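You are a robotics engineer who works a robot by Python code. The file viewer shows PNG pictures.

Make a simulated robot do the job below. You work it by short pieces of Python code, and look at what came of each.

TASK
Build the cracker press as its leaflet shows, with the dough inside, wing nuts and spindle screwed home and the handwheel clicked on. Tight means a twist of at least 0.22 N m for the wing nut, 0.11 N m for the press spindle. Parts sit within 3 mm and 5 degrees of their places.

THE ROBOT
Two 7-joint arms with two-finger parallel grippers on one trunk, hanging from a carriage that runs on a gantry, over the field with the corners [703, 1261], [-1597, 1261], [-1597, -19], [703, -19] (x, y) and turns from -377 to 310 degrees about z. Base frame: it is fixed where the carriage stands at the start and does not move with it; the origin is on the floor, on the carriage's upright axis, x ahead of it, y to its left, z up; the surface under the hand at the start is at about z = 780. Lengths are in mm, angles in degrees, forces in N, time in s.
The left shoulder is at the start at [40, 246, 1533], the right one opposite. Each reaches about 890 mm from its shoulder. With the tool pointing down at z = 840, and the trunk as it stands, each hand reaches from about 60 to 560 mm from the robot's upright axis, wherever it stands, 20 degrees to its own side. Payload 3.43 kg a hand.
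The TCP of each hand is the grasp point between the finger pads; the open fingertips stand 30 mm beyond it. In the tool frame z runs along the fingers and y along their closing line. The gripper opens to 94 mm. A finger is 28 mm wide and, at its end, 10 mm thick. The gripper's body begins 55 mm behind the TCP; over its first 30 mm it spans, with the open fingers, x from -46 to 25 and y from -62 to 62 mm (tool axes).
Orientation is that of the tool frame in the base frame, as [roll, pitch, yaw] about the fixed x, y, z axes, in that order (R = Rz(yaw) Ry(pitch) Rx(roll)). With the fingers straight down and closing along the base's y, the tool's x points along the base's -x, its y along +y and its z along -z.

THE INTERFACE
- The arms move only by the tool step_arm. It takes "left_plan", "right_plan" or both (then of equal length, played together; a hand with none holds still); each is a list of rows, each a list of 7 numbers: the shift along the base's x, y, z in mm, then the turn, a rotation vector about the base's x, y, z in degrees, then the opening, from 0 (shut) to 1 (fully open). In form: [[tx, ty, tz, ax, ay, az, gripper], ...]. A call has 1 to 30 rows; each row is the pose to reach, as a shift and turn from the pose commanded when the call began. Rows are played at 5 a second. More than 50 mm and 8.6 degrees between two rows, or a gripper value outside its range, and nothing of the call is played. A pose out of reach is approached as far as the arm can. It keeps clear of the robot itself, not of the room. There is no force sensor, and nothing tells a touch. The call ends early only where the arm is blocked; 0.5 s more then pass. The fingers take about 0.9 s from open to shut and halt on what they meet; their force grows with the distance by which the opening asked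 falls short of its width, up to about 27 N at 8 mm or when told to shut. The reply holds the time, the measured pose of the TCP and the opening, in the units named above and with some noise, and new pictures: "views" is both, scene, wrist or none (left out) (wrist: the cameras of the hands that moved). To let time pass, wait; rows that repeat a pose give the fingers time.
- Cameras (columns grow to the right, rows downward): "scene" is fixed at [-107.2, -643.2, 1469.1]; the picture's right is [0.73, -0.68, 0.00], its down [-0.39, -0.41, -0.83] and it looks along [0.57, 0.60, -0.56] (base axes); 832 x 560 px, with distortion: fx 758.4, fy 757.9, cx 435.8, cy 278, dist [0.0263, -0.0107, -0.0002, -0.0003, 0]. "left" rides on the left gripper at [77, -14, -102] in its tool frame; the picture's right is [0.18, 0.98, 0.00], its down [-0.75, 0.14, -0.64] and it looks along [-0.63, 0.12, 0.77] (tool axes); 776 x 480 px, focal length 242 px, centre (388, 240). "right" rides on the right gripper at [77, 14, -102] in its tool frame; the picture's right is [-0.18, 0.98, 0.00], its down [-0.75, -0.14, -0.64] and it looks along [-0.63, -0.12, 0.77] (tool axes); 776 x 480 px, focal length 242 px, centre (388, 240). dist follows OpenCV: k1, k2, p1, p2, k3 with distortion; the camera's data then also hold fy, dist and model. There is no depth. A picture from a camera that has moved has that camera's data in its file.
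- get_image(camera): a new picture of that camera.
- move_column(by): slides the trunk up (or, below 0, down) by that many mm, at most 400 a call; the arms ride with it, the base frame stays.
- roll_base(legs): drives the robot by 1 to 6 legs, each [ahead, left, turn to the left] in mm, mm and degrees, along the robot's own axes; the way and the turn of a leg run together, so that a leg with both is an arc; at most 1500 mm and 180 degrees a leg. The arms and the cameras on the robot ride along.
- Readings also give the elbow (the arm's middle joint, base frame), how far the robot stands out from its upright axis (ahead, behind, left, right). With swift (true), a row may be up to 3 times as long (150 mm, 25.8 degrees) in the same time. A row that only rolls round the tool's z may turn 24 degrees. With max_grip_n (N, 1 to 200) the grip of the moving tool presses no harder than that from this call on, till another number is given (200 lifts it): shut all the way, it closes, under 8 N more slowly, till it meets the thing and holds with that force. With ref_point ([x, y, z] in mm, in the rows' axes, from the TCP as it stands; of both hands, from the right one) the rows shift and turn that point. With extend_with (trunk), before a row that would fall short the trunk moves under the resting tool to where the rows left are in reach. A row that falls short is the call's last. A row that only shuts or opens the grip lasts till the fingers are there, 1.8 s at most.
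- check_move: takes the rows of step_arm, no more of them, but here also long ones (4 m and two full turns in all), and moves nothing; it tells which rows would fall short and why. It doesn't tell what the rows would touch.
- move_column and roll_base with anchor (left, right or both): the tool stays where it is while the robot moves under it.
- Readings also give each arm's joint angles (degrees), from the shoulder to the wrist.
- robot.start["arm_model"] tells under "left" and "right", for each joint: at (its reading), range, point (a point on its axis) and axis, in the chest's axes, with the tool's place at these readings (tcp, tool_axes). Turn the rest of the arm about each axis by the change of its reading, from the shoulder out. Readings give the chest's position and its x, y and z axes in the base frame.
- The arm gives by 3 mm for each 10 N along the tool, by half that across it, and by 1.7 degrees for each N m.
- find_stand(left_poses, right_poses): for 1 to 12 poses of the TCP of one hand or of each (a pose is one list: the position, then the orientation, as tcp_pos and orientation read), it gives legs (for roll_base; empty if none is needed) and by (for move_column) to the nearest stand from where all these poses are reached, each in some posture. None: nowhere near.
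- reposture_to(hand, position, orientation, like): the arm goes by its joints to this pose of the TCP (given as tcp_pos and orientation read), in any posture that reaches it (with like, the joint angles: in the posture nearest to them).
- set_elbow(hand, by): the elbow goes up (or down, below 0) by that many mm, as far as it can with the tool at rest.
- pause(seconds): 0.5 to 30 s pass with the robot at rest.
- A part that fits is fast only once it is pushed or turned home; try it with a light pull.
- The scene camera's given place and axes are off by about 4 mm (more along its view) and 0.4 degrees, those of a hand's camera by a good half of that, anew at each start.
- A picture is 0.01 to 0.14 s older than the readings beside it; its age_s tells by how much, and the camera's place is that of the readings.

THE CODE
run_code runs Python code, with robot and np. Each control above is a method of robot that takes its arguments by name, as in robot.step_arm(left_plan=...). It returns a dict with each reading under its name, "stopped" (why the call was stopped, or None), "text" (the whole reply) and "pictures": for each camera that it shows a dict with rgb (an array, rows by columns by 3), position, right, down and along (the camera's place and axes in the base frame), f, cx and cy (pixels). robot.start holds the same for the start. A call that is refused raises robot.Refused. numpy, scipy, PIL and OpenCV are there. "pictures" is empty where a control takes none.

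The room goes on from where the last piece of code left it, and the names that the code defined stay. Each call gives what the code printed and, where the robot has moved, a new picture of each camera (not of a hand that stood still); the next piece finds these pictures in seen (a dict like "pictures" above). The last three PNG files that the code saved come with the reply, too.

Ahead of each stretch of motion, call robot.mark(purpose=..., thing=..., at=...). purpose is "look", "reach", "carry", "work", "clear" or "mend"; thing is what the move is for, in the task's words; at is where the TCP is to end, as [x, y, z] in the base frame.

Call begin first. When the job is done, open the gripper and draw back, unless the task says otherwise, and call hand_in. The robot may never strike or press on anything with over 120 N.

Request:
begin()

```text
The code runs in /workdir/runs/start0.
clock: 0.0
left_tcp_pos: [429.2, 173.6, 1049.8]
left_orientation: [179.9, -0.1, 180.0]
left_finger_gap: 93.9
left_joint angles: [0.9, -0.3, -10.4, 101.0, -0.8, -102.0, 11.2]
left_elbow: [74.9, 237.2, 1195.6]
right_tcp_pos: [580.0, -263.4, 1033.2]
right_orientation: [179.9, 0.0, -180.0]
right_finger_gap: 93.9
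right_joint angles: [26.4, 1.0, 2.5, 65.2, -5.0, -91.6, 2.4]
right_elbow: [218.1, -252.1, 1244.6]
trunk travel left (down, up): [-686.0, 95.0]
robot x, y, heading: [-1.6, -0.8, 0.1]
stands out: [626.0, 94.0, 304.0, 325.0]
chest position: [-0.6, -0.4, 1532.6]
chest axes: [[1.0, 0.0, 0.0], [0.0, 1.0, 0.0], [0.0, 0.0, 1.0]]
at 0 s; pictures: scene, right, left
```

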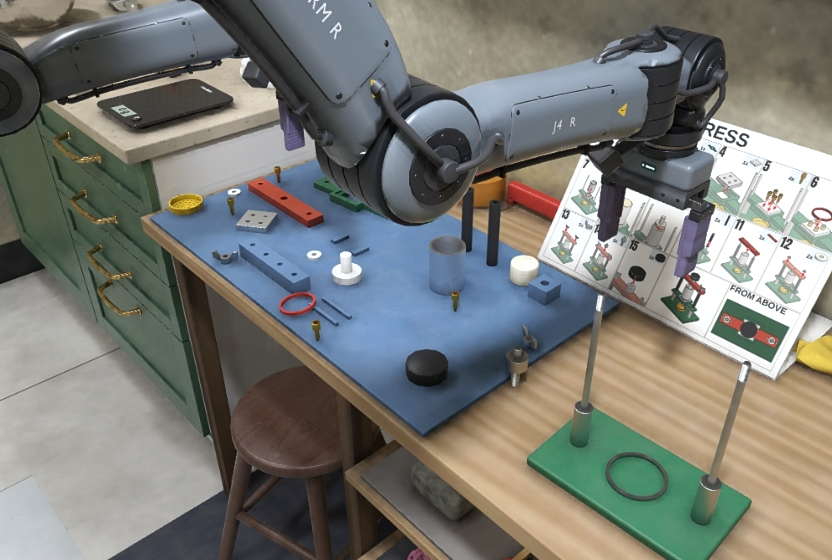

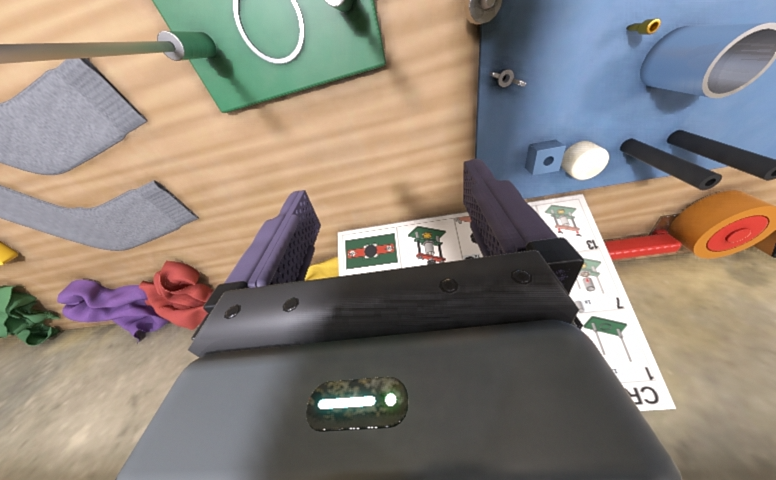

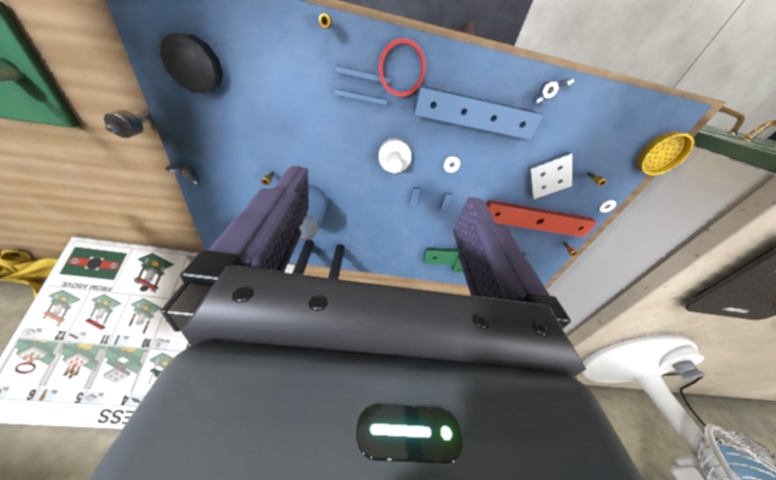

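```python
import cv2, os
from PIL import Image
print(os.getcwd())
S=robot.start
print(S.keys())
for k,p in S['pictures'].items():
    print(k,{a:(b if a!='rgb' else b.shape) for a,b in p.items()})
    Image.fromarray(p['rgb']).save(f'start_{k}.png')
print(S['arm_model'])
im=S['pictures']['scene']['rgb']
c=im[100:400,520:832]
Image.fromarray(cv2.resize(c,None,fx=4,fy=4,interpolation=cv2.INTER_CUBIC)).save('z1.png')
c=im[140:420,130:600]
Image.fromarray(cv2.resize(c,None,fx=3,fy=3,interpolation=cv2.INTER_CUBIC)).save('z2.png')
```

```text
/workdir/runs/start0
dict_keys(['stopped', 'text', 'clock', 'left_tcp_pos', 'left_orientation', 'left_finger_gap', 'left_joint angles', 'left_elbow', 'right_tcp_pos', 'right_orientation', 'right_finger_gap', 'right_joint angles', 'right_elbow', 'trunk travel left (down, up)', 'robot x, y, heading', 'stands out', 'chest position', 'chest axes', 'pictures', 'arm_model'])
scene {'position': array([-107.2, -643.2, 1469.1]), 'right': array([ 0.7286, -0.6849,  0.    ]), 'down': array([-0.3851, -0.4097, -0.827 ]), 'along': array([ 0.5664,  0.6025, -0.5622]), 'f': 758.4, 'cx': 435.8, 'cy': 278.0, 'fy': 757.9, 'dist': array([ 0.0263, -0.0107, -0.0002, -0.0003,  0.    ]), 'model': 'radial', 'age_s': 0.039, 'rgb': (560, 832, 3)}
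right {'position': array([ 503.9, -248.1, 1135.3]), 'right': array([0.1848, 0.9828, 0.0018]), 'down': array([ 0.7532, -0.1429,  0.6421]), 'along': array([ 0.6313, -0.1173, -0.7666]), 'f': 242.1, 'cx': 388.0, 'cy': 240.0, 'age_s': 0.034, 'rgb': (480, 776, 3)}
left {'position': array([ 352.6,  158.9, 1152.5]), 'right': array([-1.845e-01,  9.829e-01,  8.000e-04]), 'down': array([0.7529, 0.1408, 0.6429]), 'along': array([ 0.6318,  0.1192, -0.766 ]), 'f': 242.1, 'cx': 388.0, 'cy': 240.0, 'age_s': 0.027, 'rgb': (480, 776, 3)}
{'left': {'at': [0.93, -0.34, -10.4, 101.02, -0.8, -101.99, 11.19], 'range': [[-66.0, 170.0], [-23.0, 147.0], [-147.0, 147.0], [2.0, 144.0], [-84.0, 84.0], [-115.0, 115.0], [-172.0, 172.0]], 'point': [[40.0, 173.2, 0.0], [40.0, 246.2, 0.0], [41.6, 245.6, -101.6], [76.2, 238.5, -338.2], [354.9, 187.4, -310.0], [430.0, 172.6, -293.7], [430.0, 172.6, -348.7]], 'axis': [[0.0, -1.0, 0.0], [0.9999, 0.0, 0.0162], [-0.0162, 0.0059, 0.9999], [-0.1806, -0.9835, 0.0029], [-0.2038, 0.0403, 0.9782], [-0.194, -0.981, 0.0], [-0.0001, 0.0, 1.0]], 'slides': [False, False, False, False, False, False, False], 'tcp': [430.0, 172.6, -483.7], 'tool_axes': [[-1.0, -0.0001, -0.0001], [-0.0001, 1.0, 0.0], [0.0001, 0.0, -1.0]]}, 'right': {'at': [26.42, 1.01, 2.46, 65.18, -5.03, -91.63, 2.38], 'range': [[-66.0, 170.0], [-23.0, 147.0], [-147.0, 147.0], [2.0, 144.0], [-84.0, 84.0], [-115.0, 115.0], [-172.0, 172.0]], 'point': [[40.0, -173.2, 0.0], [40.0, -246.2, 0.0], [85.2, -248.0, -91.0], [218.7, -253.5, -289.4], [502.2, -266.6, -312.7], [580.3, -263.3, -310.5], [580.3, -263.3, -365.5]], 'axis': [[0.0, -1.0, 0.0], [-0.8955, 0.0, -0.445], [0.4449, -0.0176, -0.8954], [-0.0463, -0.9989, -0.0034], [0.0284, 0.002, -0.9996], [0.0414, -0.9991, -0.0009], [-0.0001, 0.0009, -1.0]], 'slides':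 [False, False, False, False, False, False, False], 'tcp': [580.3, -263.2, -500.5], 'tool_axes': [[-1.0, 0.0001, 0.0001], [0.0001, 1.0, 0.0009], [-0.0001, 0.0009, -1.0]]}}
at 0 s; pictures: start_left.png, z1.png, z2.png
```

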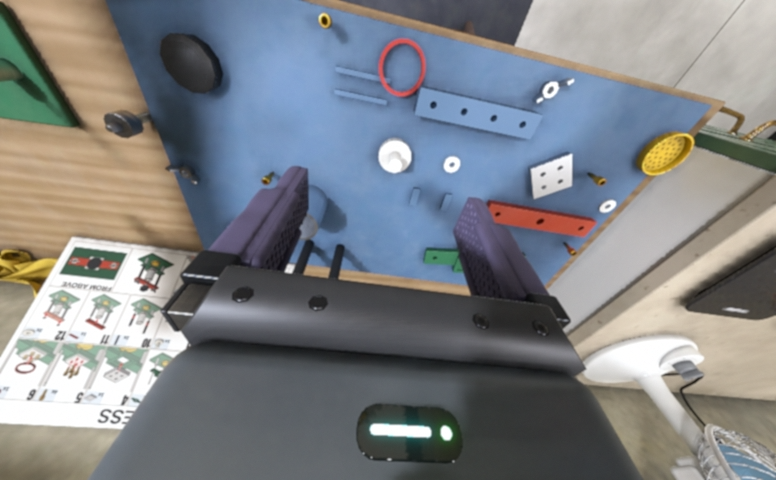

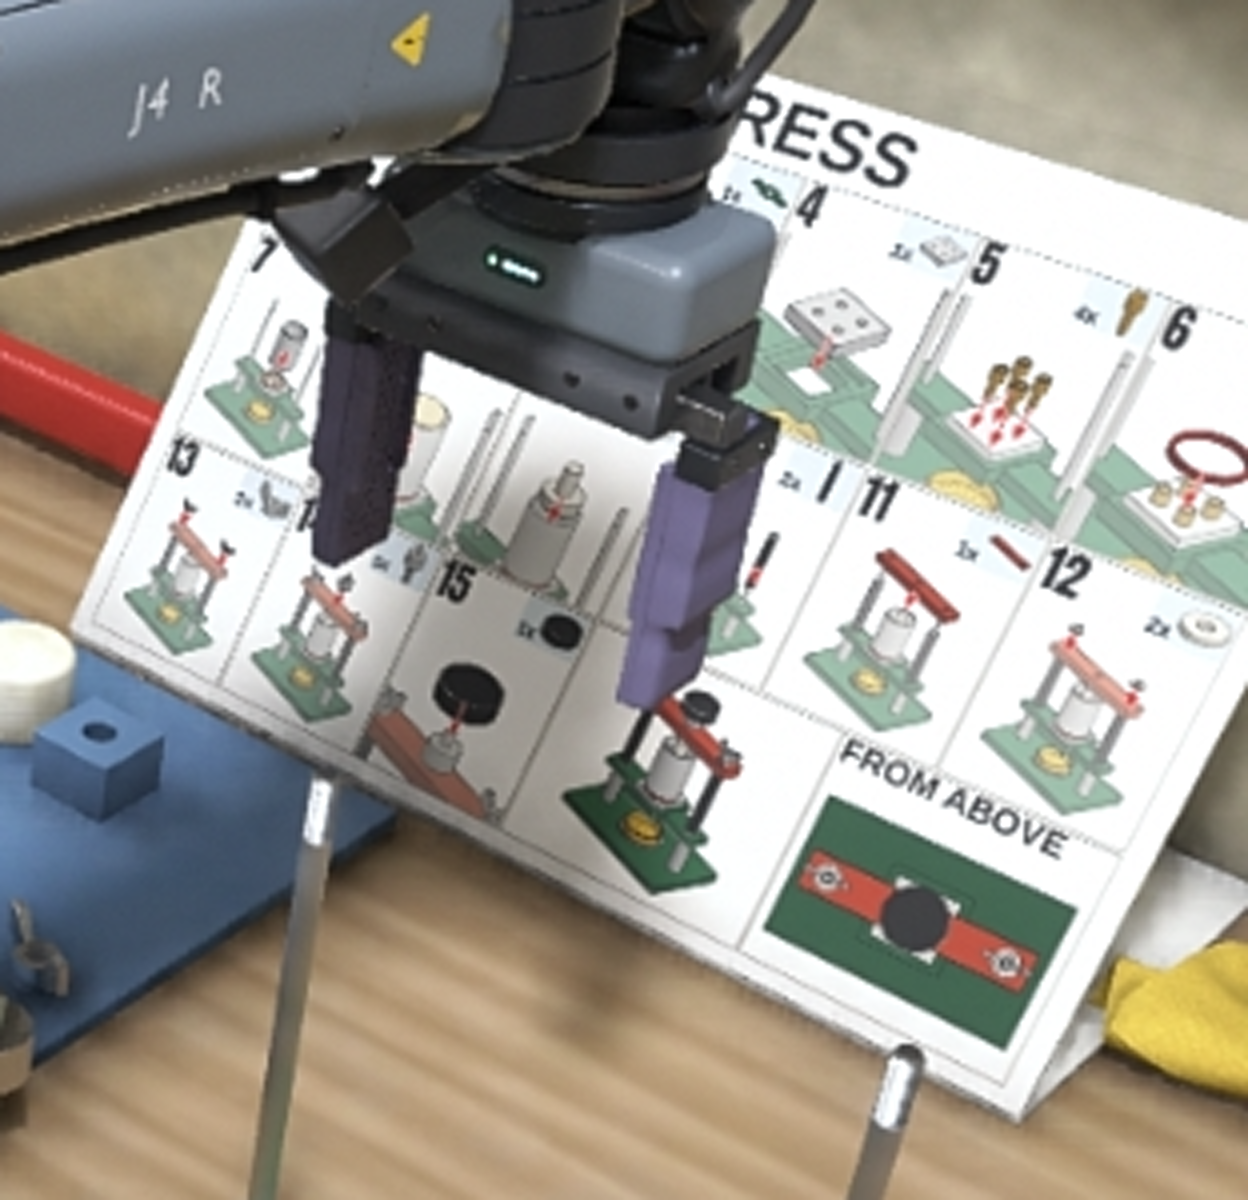

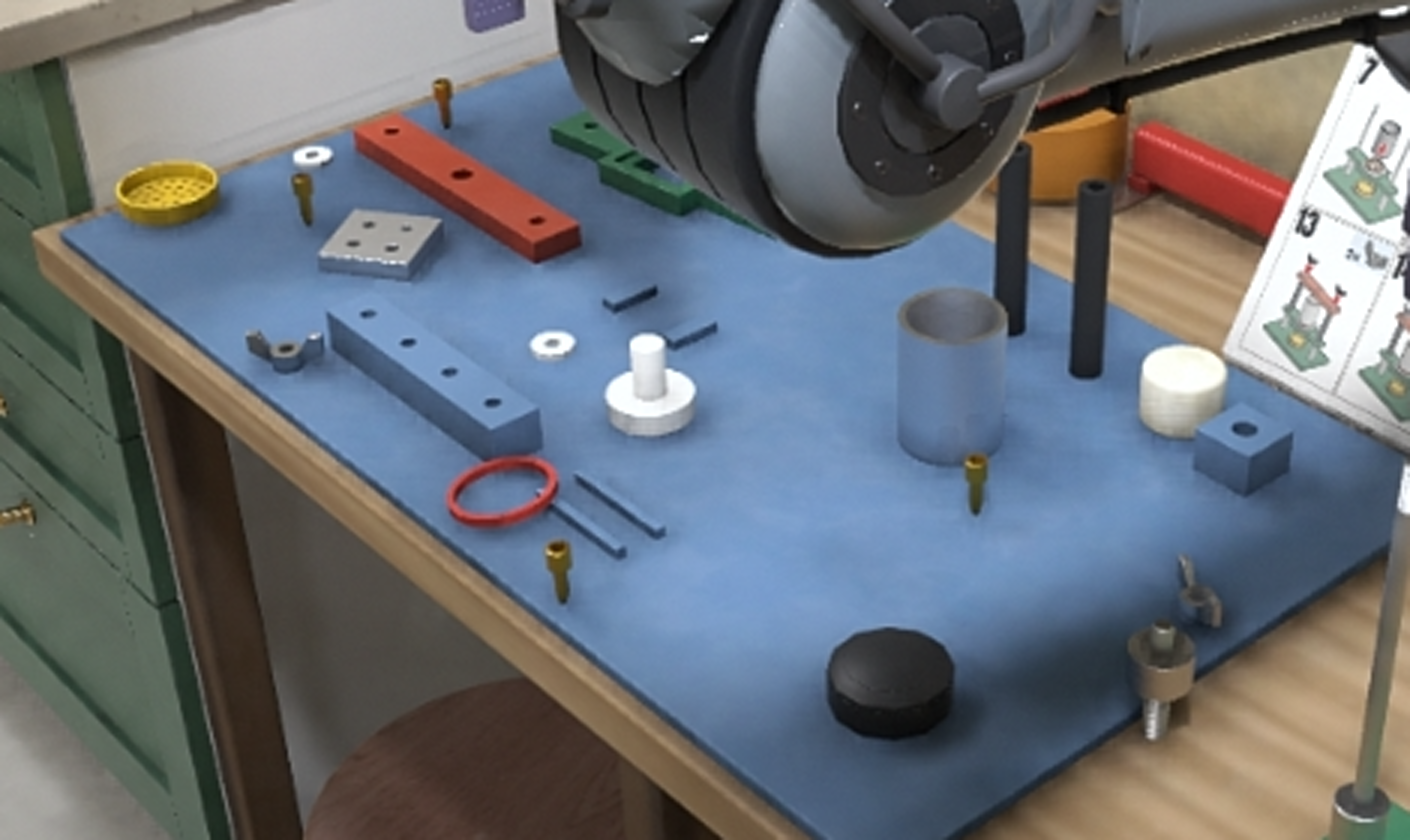

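```python
from scipy.spatial.transform import Rotation as Rot
import time, pickle
def K(p): return p['f'],p.get('fy',p['f']),p['cx'],p['cy']
def Rc(p):
    M=np.array([p['right'],p['down'],p['along']],float)
    u,s,vt=np.linalg.svd(M); return u@vt
def proj(p,X):
    X=np.atleast_2d(np.array(X,float)); c=(X-p['position'])@Rc(p).T
    x=c[:,0]/c[:,2]; y=c[:,1]/c[:,2]
    d=p.get('dist',None)
    if d is not None:
        r2=x*x+y*y; k=1+d[0]*r2+d[1]*r2*r2+d[4]*r2**3
        x,y=x*k+2*d[2]*x*y+d[3]*(r2+2*x*x), y*k+d[2]*(r2+2*y*y)+2*d[3]*x*y
    fx,fy,cx,cy=K(p)
    return np.stack([fx*x+cx,fy*y+cy],1)
def ray(p,uv):
    fx,fy,cx,cy=K(p)
    uv=np.array(uv,float)
    d=p.get('dist',None)
    if d is not None:
        q=cv2.undistortPoints(uv.reshape(-1,1,2),np.array([[fx,0,cx],[0,fy,cy],[0,0,1]]),np.array(d)).reshape(2)
    else: q=np.array([(uv[0]-cx)/fx,(uv[1]-cy)/fy])
    v=np.array([q[0],q[1],1])@Rc(p); return v/np.linalg.norm(v)
def onz(p,uv,z):
    v=ray(p,uv); t=(z-p['position'][2])/v[2]; return p['position']+t*v
def tri(*obs):
    A=np.zeros((3,3));b=np.zeros(3)
    for p,uv in obs:
        v=ray(p,uv);M=np.eye(3)-np.outer(v,v);A+=M;b+=M@p['position']
    X=np.linalg.solve(A,b)
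    return X,[np.round(proj(p,X)[0]-uv,1) for p,uv in obs]
def avg(cam,n=6):
    ps=[robot.get_image(camera=cam)['pictures'][cam] for i in range(n)]
    q=dict(ps[0]); q['rgb']=np.mean([p['rgb'].astype(np.float32) for p in ps],0)
    for k in ['position','right','down','along']: q[k]=np.mean([p[k] for p in ps],0)
    return q
def crop(p,x0,y0,x1,y1,s,name,marks=None,grid=True,gamma=1.0):
    im=np.clip(p['rgb'],0,255).astype(np.float32)
    M=np.array([[s,0,-x0*s],[0,s,-y0*s]],float)
    o=cv2.warpAffine(im,M,(int((x1-x0)*s),int((y1-y0)*s)),flags=cv2.INTER_CUBIC)
    o=np.clip(o,0,255)
    if gamma!=1: o=255*(o/255)**gamma
    o=np.ascontiguousarray(o.astype(np.uint8))
    if grid:
        st=10 if s>=5 else (20 if s>=2.5 else 50)
        for x in range(int(np.ceil(x0/st))*st,int(x1),st):
            cv2.line(o,(int((x-x0)*s),0),(int((x-x0)*s),8),(255,0,255),1); cv2.putText(o,str(x),(int((x-x0)*s)-12,20),0,0.4,(255,0,255),1)
        for y in range(int(np.ceil(y0/st))*st,int(y1),st):
            cv2.line(o,(0,int((y-y0)*s)),(8,int((y-y0)*s)),(255,0,255),1); cv2.putText(o,str(y),(10,int((y-y0)*s)+4),0,0.4,(255,0,255),1)
    if marks is not None:
        for m in marks:
            cv2.circle(o,(int(round((m[0]-x0)*s*8)),int(round((m[1]-y0)*s*8))),10,(0,255,0),-1,cv2.LINE_AA,3)
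    if name: Image.fromarray(o).save(name)
    return o
r=robot.get_image(camera='scene'); print(r['text'])
s0=avg('scene',8); l0=avg('left',8); r0=avg('right',8)
print(robot.get_image(camera='left')['text'])
print(l0['position'],r0['position'])
crop(l0,90,0,430,280,4,'z1.png'); crop(l0,380,20,720,300,4,'z2.png'); crop(r0,440,0,776,260,4,'z3.png')
```

```text
taken
taken
[ 352.6  158.9 1152.5] [ 503.9 -248.1 1135.3]
at 0 s; pictures: z1.png, z2.png, z3.png
```

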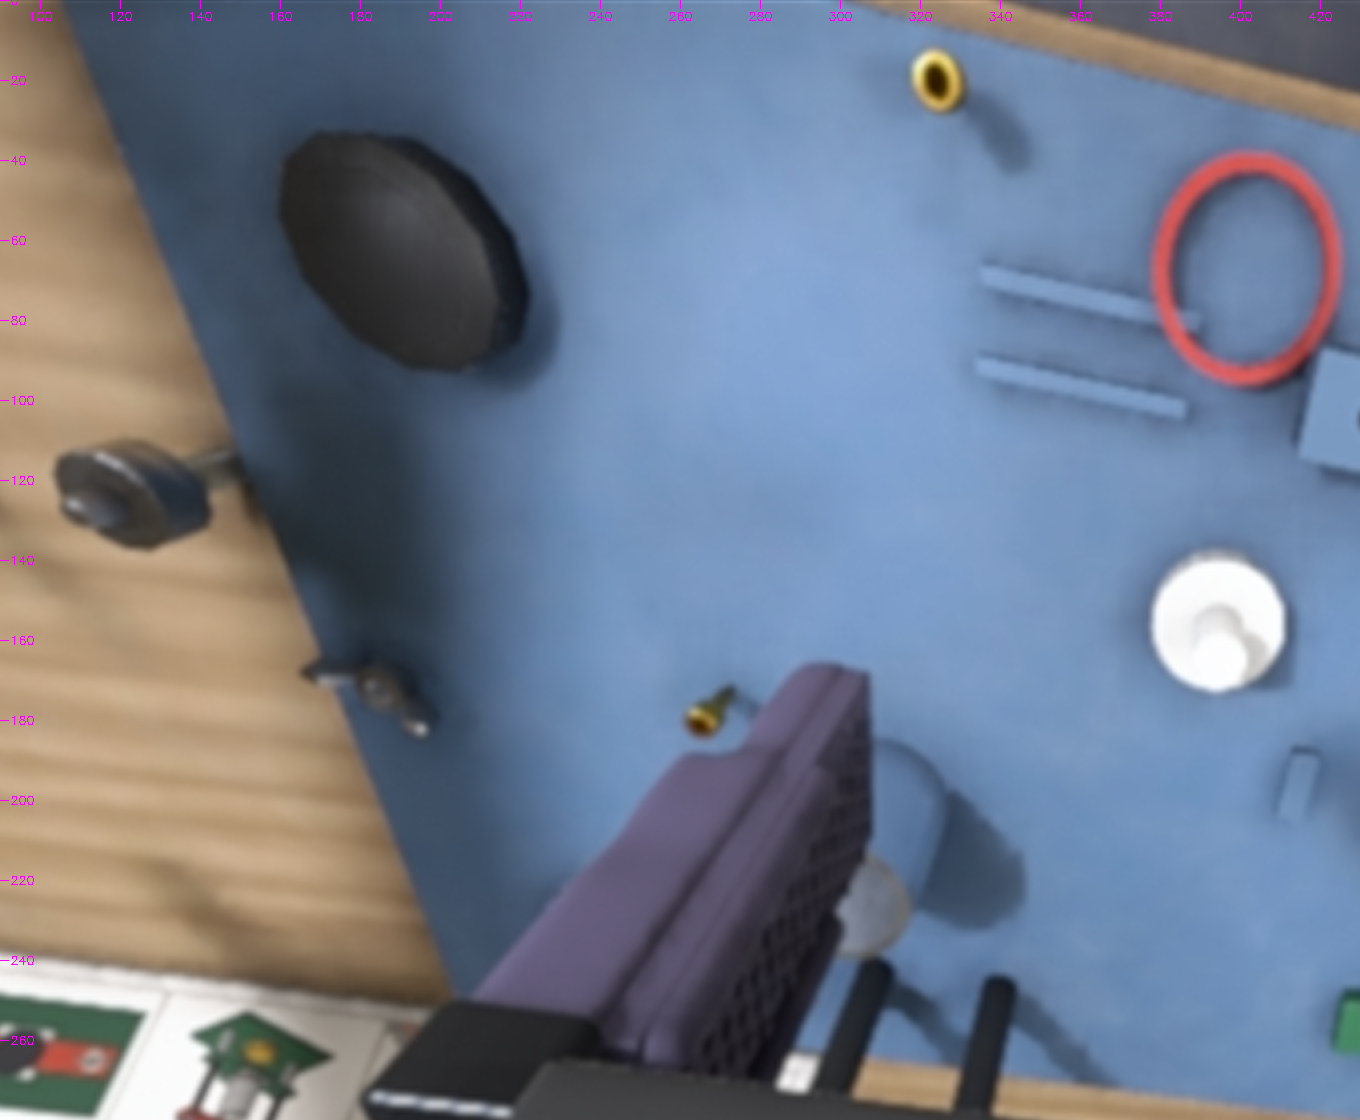

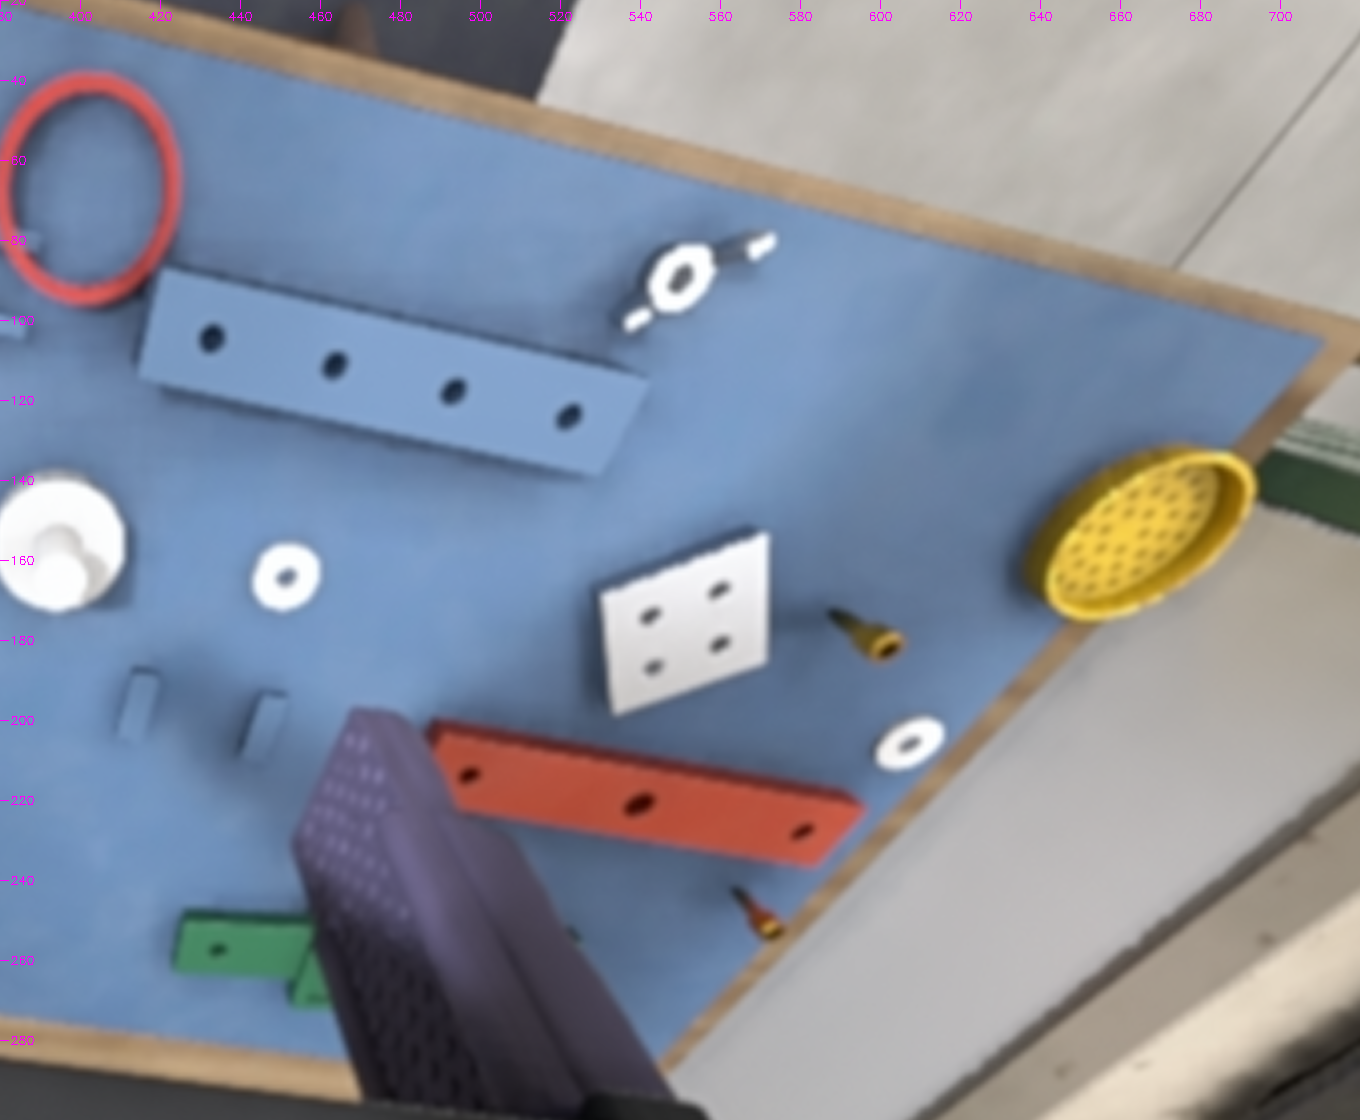

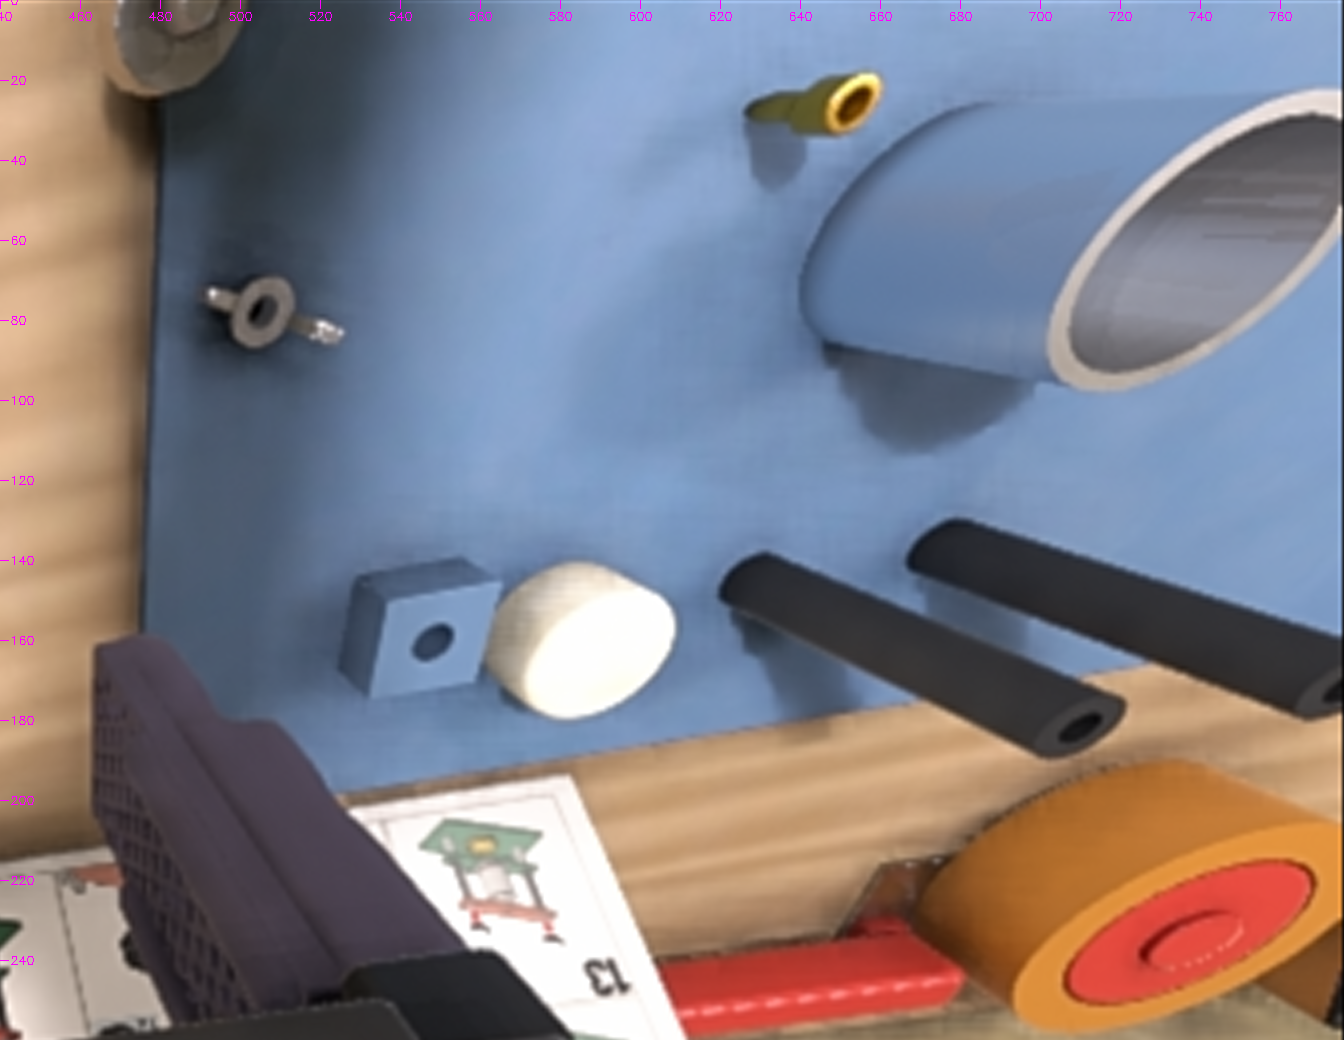

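```python
crop(s0,130,150,390,360,5.5,'z1.png'); crop(s0,380,170,620,420,5.5,'z2.png'); crop(s0,510,280,780,560,5,'z3.png')
```

```text
at 0 s; pictures: z1.png, z2.png, z3.png
```

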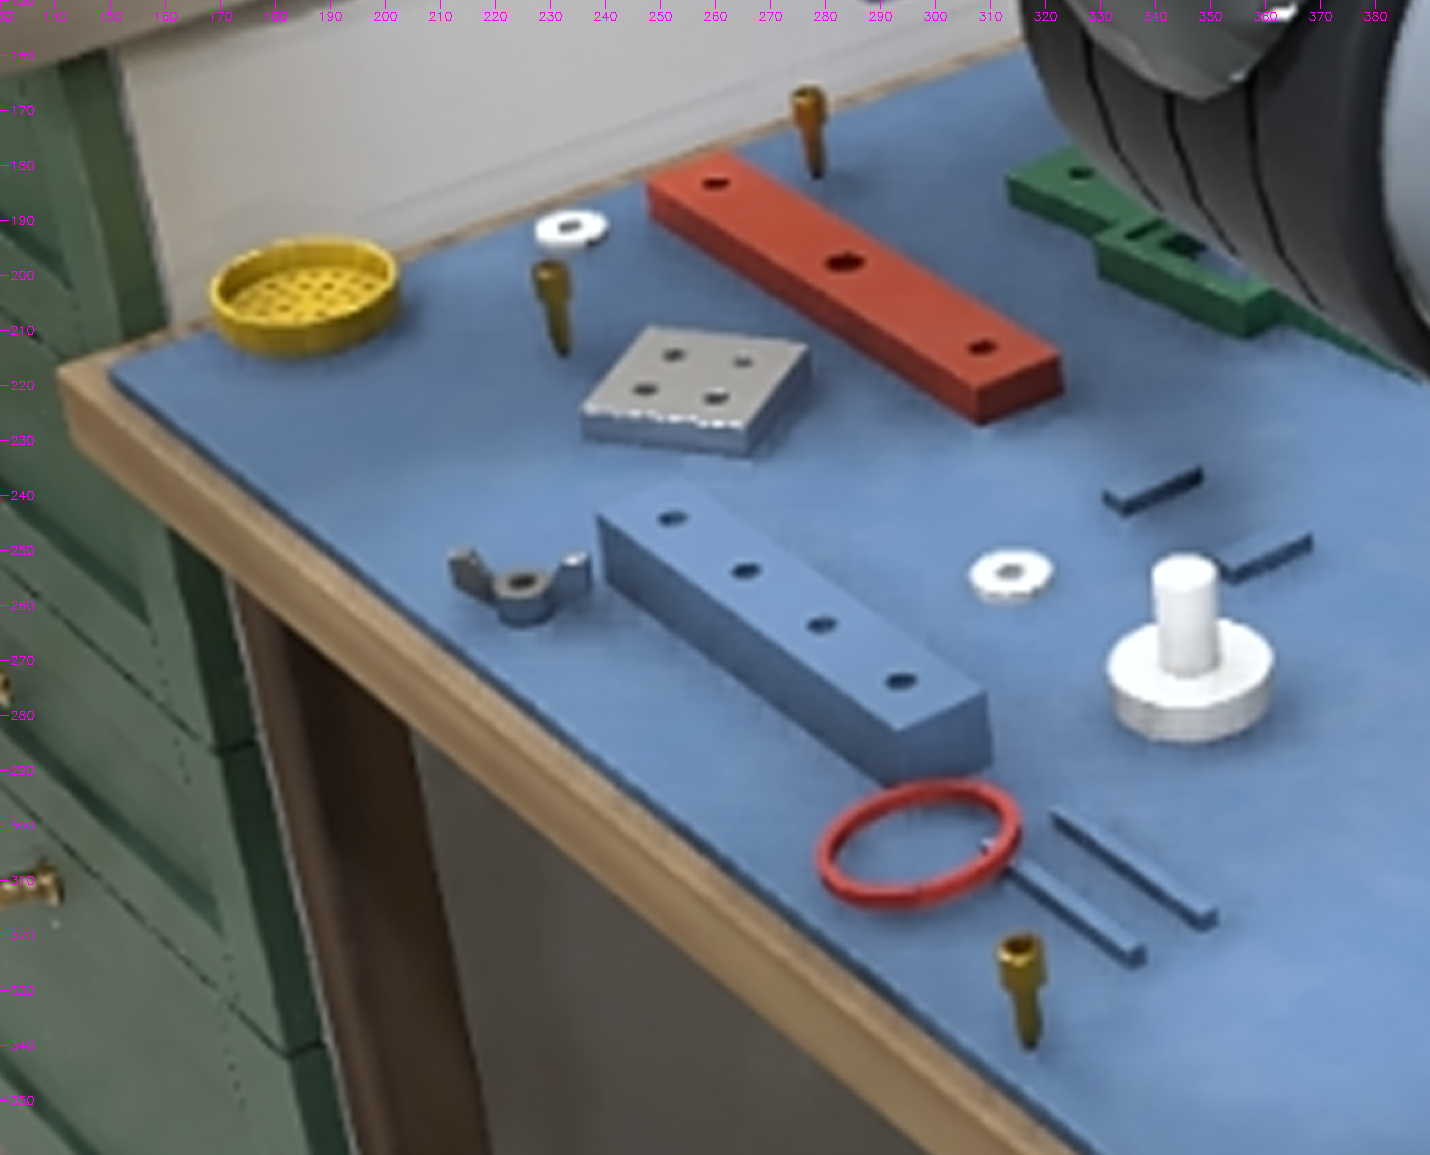

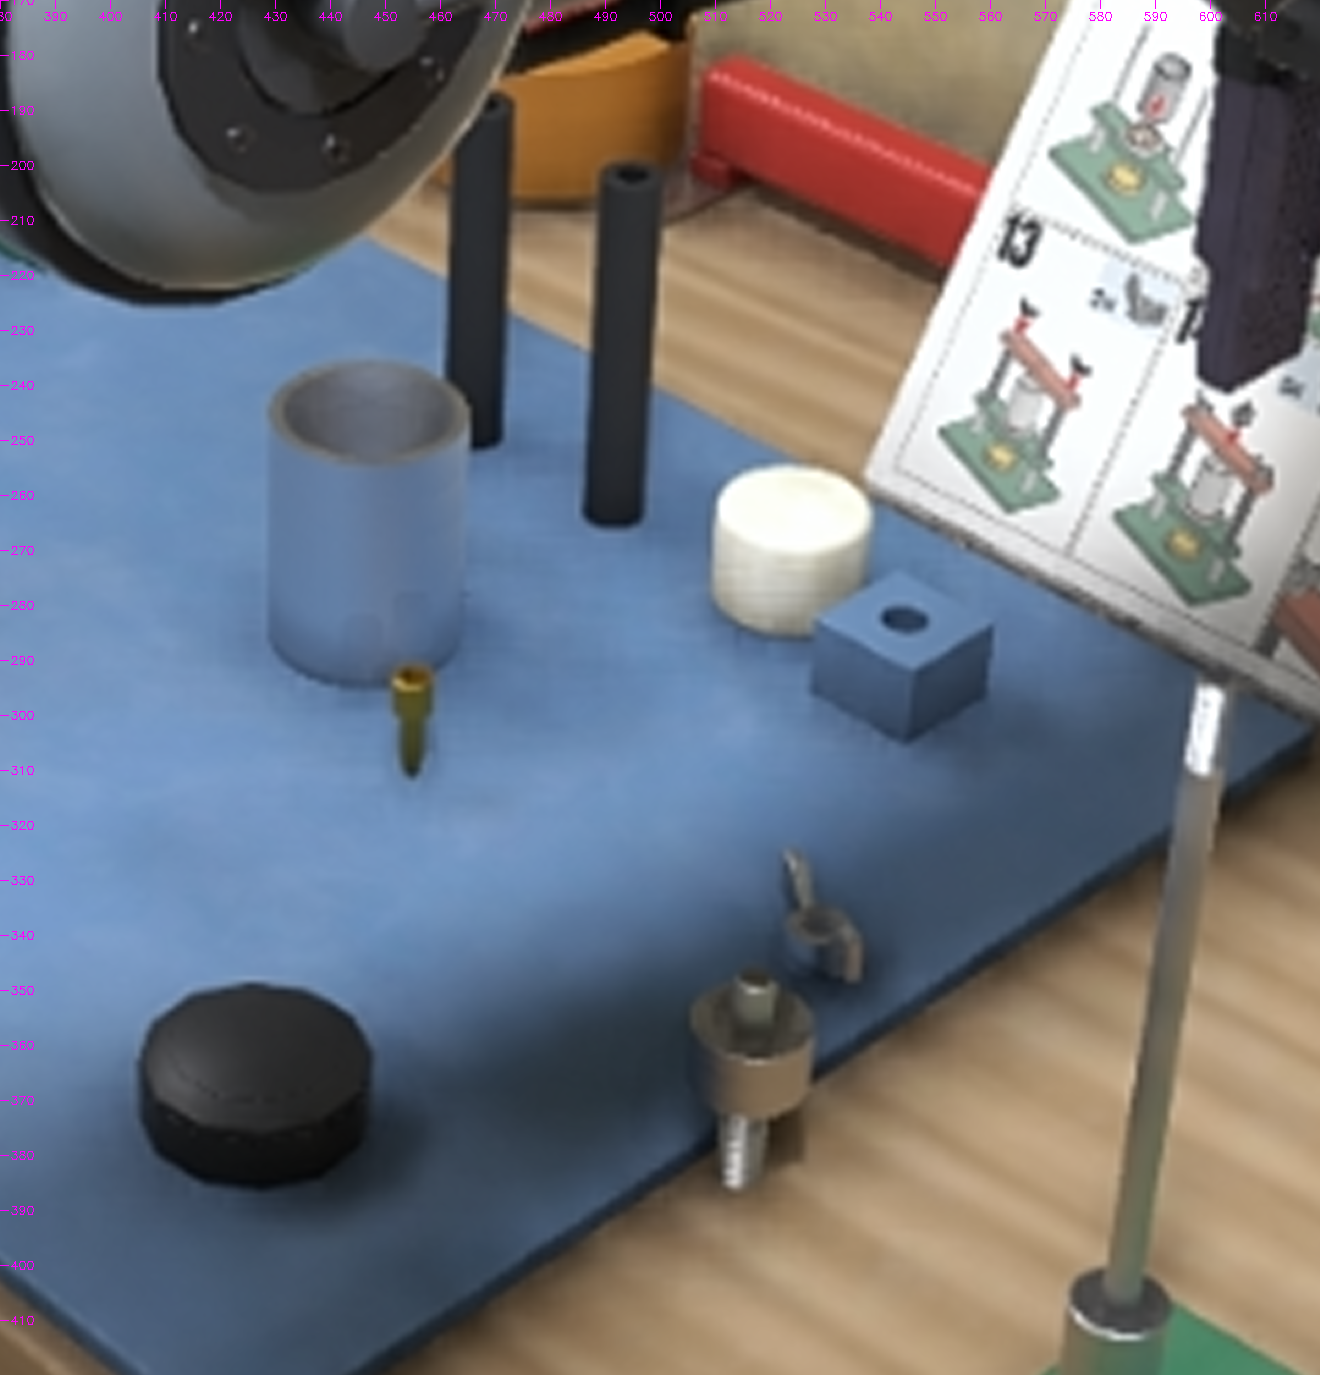

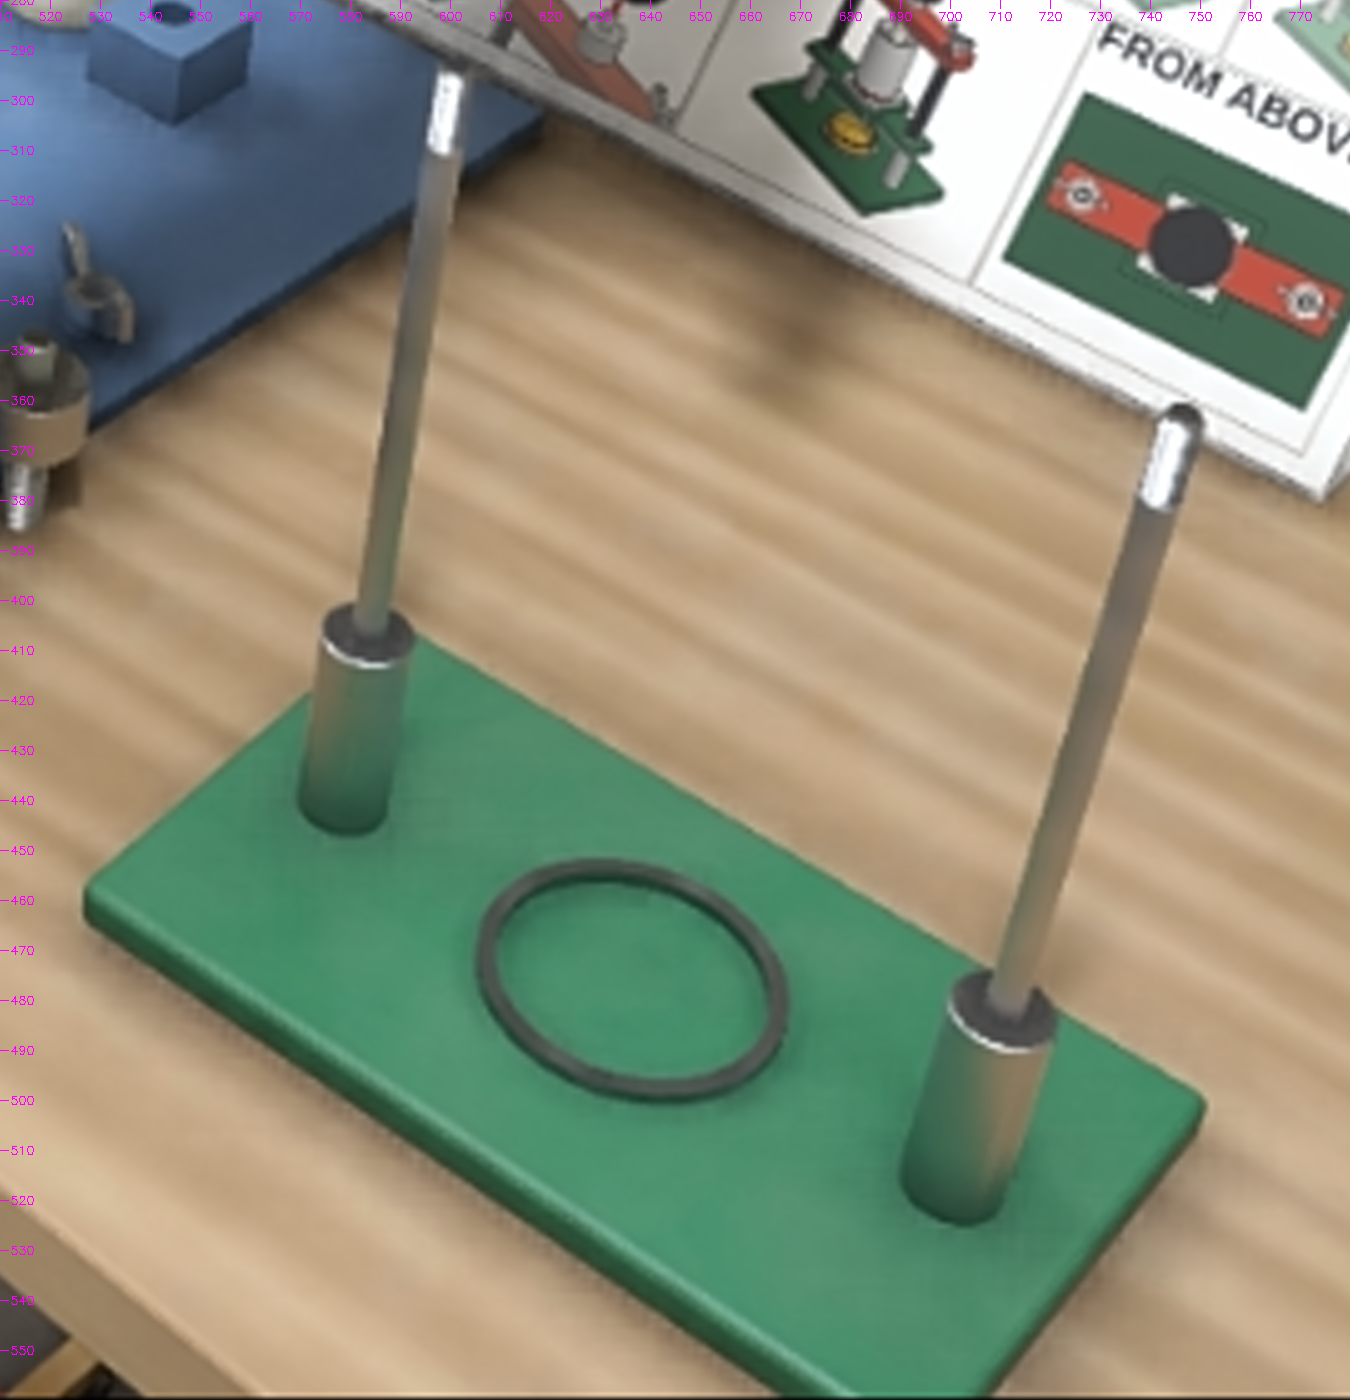

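```python
def S1(x,y): return (130+x/5.5,150+y/5.5)
def S2(x,y): return (380+x/5.5,170+y/5.5)
def S3(x,y): return (510+x/5,280+y/5)
def L1(x,y): return (90+x/4,y/4)
def L2(x,y): return (380+x/4,20+y/4)
def R3(x,y): return (440+x/4,y/4)
obs={
'rack1':[('s0',S1(901,681)),('l0',L2(211,338))],
'rack2':[('s0',S1(821,624)),('l0',L2(334,365))],
'rack3':[('s0',S1(746,570)),('l0',L2(453,391))],
'rack4':[('s0',S1(672,517)),('l0',L2(569,416))],
'bar1':[('s0',S1(982,347)),('l0',L2(469,775))],
'bar2':[('s0',S1(845,262)),('l0',L2(639,804))],
'bar3':[('s0',S1(716,183)),('l0',L2(802,831))],
'w1':[('s0',S1(1010,571)),('l0',L2(286,577))],
'w2':[('s0',S1(570,226)),('l0',L2(909,744))],
'nut1':[('s0',S1(522,581)),('l0',L2(681,278))],
'die1':[('s0',S1(715,398)),('l0',L2(650,615))],
'die2':[('s0',S1(644,388)),('l0',L2(719,590))],
'die3':[('s0',S1(673,355)),('l0',L2(720,643))],
'die4':[('s0',S1(742,361)),('l0',L2(653,667))],
'nz1':[('s0',S1(1019,945)),('l0',L1(937,80))],
'nz2':[('s0',S2(412,677)),('l0',L1(701,722)),('r0',R3(855,102))],
'nz3':[('s0',S1(550,267)),('l0',L2(886,646))],
'nz4':[('s0',S1(809,94)),('l0',L2(770,929))],
'nz2tip':[('s0',S2(411,773)),('l0',L1(730,692)),('r0',R3(750,111))],
'nz3tip':[('s0',S1(564,353)),('l0',L2(832,612))],
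'nut2':[('s0',S2(821,922)),('l0',L1(380,689)),('r0',R3(262,311))],
'blk':[('s0',S2(904,619)),('r0',R3(433,641))],
'sp1':[('s0',S2(631,174)),('r0',R3(1080,726))],
'dough':[('s0',S2(794,508)),('r0',R3(598,654))],
'tray':[('s0',S1(304,279)),('l0',L2(1150,536))],
'piston':[('s0',S1(1184,572)),('l0',L1(1221,659))],
'matc':[('s0',S1(108,373)),('l0',L2(1328,342))],
'wheel':[('s0',S2(256,1055)),('l0',L1(385,252))],
'spindle':[('s0',S2(756,980)),('l0',L1(85,508))],
}
for k,v in obs.items():
    X,e=tri(*[(globals()[c],np.array(u)) for c,u in v]); print(k,np.round(X,1),e)
for n,u,z in [('ring',S3(633,979),792),('p1',S3(343,806),790),('p2',S3(953,1184),790),('barrel',S2(365,640),783)]: print(n,onz(s0,u,z))
crop(r0,100,0,440,130,4,'z1.png')
crop(l0,0,220,220,440,6,'z2.png')
crop(r0,520,180,700,420,5,'z3.png')
```

```text
rack1 [406.5 227.3 806.6] [array([ 0.2, -0. ]), array([ 0.1, -0.2])]
rack2 [406.9 268.7 806.1] [array([ 0.1, -0. ]), array([ 0.1, -0.1])]
rack3 [407.5 310.1 805.3] [array([-0.2,  0. ]), array([-0.2,  0.2])]
rack4 [407.7 351.7 805. ] [array([-0.4, -0. ]), array([-0.5,  0.3])]
bar1 [554.3 397.3 789.3] [array([ 0.7, -0.2]), array([ 0.5, -0.6])]
bar2 [558.1 485.4 784.9] [array([ 0.3, -0. ]), array([ 0.2, -0.2])]
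bar3 [561.5 575.2 780.4] [array([-0.3, -0. ]), array([-0.4,  0.2])]
w1 [484.9 286.6 782.5] [array([ 0.5, -0.1]), array([ 0.4, -0.4])]
w2 [512.9 597.  772.5] [array([-0.7, -0.2]), array([-1. ,  0.3])]
nut1 [365.8 372.4 790.8] [array([-0.6, -0.1]), array([-0.9,  0.6])]
die1 [472.8 434.4 785.9] [array([-0.2, -0. ]), array([-0.2,  0.1])]
die2 [458.  453.5 787.5] [array([-0.3, -0. ]), array([-0.4,  0.2])]
die3 [479.2 470.8 784.5] [array([-0.3, -0. ]), array([-0.4,  0.2])]
die4 [493.4 449.8 785.4] [array([ 0., -0.]), array([ 0., -0.])]
nz1 [351.4  92.4 816.4] [array([ 0.2, -0. ]), array([ 0.1, -0.2])]
nz2 [545.1   9.5 817.7] [array([-0.1, -1.6]), array([ 0. , -1.9]), array([-2.5,  2.4])]
nz3 [461.2 513.8 807.7] [array([-1. , -0.3]), array([-1.4,  0.5])]
nz4 [610.  584.5 796.2] [array([-0.,  0.]), array([-0.,  0.])]
nz2tip [546.3   8.9 785.8] [array([ 0.6, -2. ]), array([ 0.2, -2.8]), array([-1.8,  2.5])]
nz3tip [462.5 516.4 773.2] [array([-0.8, -0.2]), array([-1. ,  0.4])]
nut2 [ 566.4 -120.   796.3] [array([ 0. , -1.3]), array([ 0.2, -1.6]), array([-1. ,  1.4])]
blk [675.  -53.7 805.2] [array([-0.9, -0.5]), array([-1.3,  0.5])]
sp1 [678.9  59.3 902. ] [array([-0.4, -1.2]), array([-2.7, -0.7])]
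dough [685.2  -3.1 814.5] [array([-0.9, -0.8]), array([-1.8,  0.3])]
tray [408.6 589.3 794.1] [array([-1.5, -0.9]), array([-3.1,  0.4])]
piston [484.8 194.8 824.8] [array([ 0.5, -0.3]), array([ 0.3, -0.6])]
matc [343.3 608.7 775.9] [array([-1.8, -1.4]), array([-4.7,  0.7])]
wheel [418.2 -67.2 803.4] [array([ 0.5, -0.3]), array([ 0.2, -0.7])]
spindle [ 497.  -157.   836.8] [array([ 0.5, -0.5]), array([ 0.2, -0.7])]
ring [ 466.38540692 -368.72151889  792.        ]
p1 [ 462.33037363 -289.20025884  790.        ]
p2 [ 470.47976999 -448.0792529   790.        ]
barrel [580.03912672  63.44434452 783.        ]
at 0 s; pictures: z1.png, z2.png, z3.png
```

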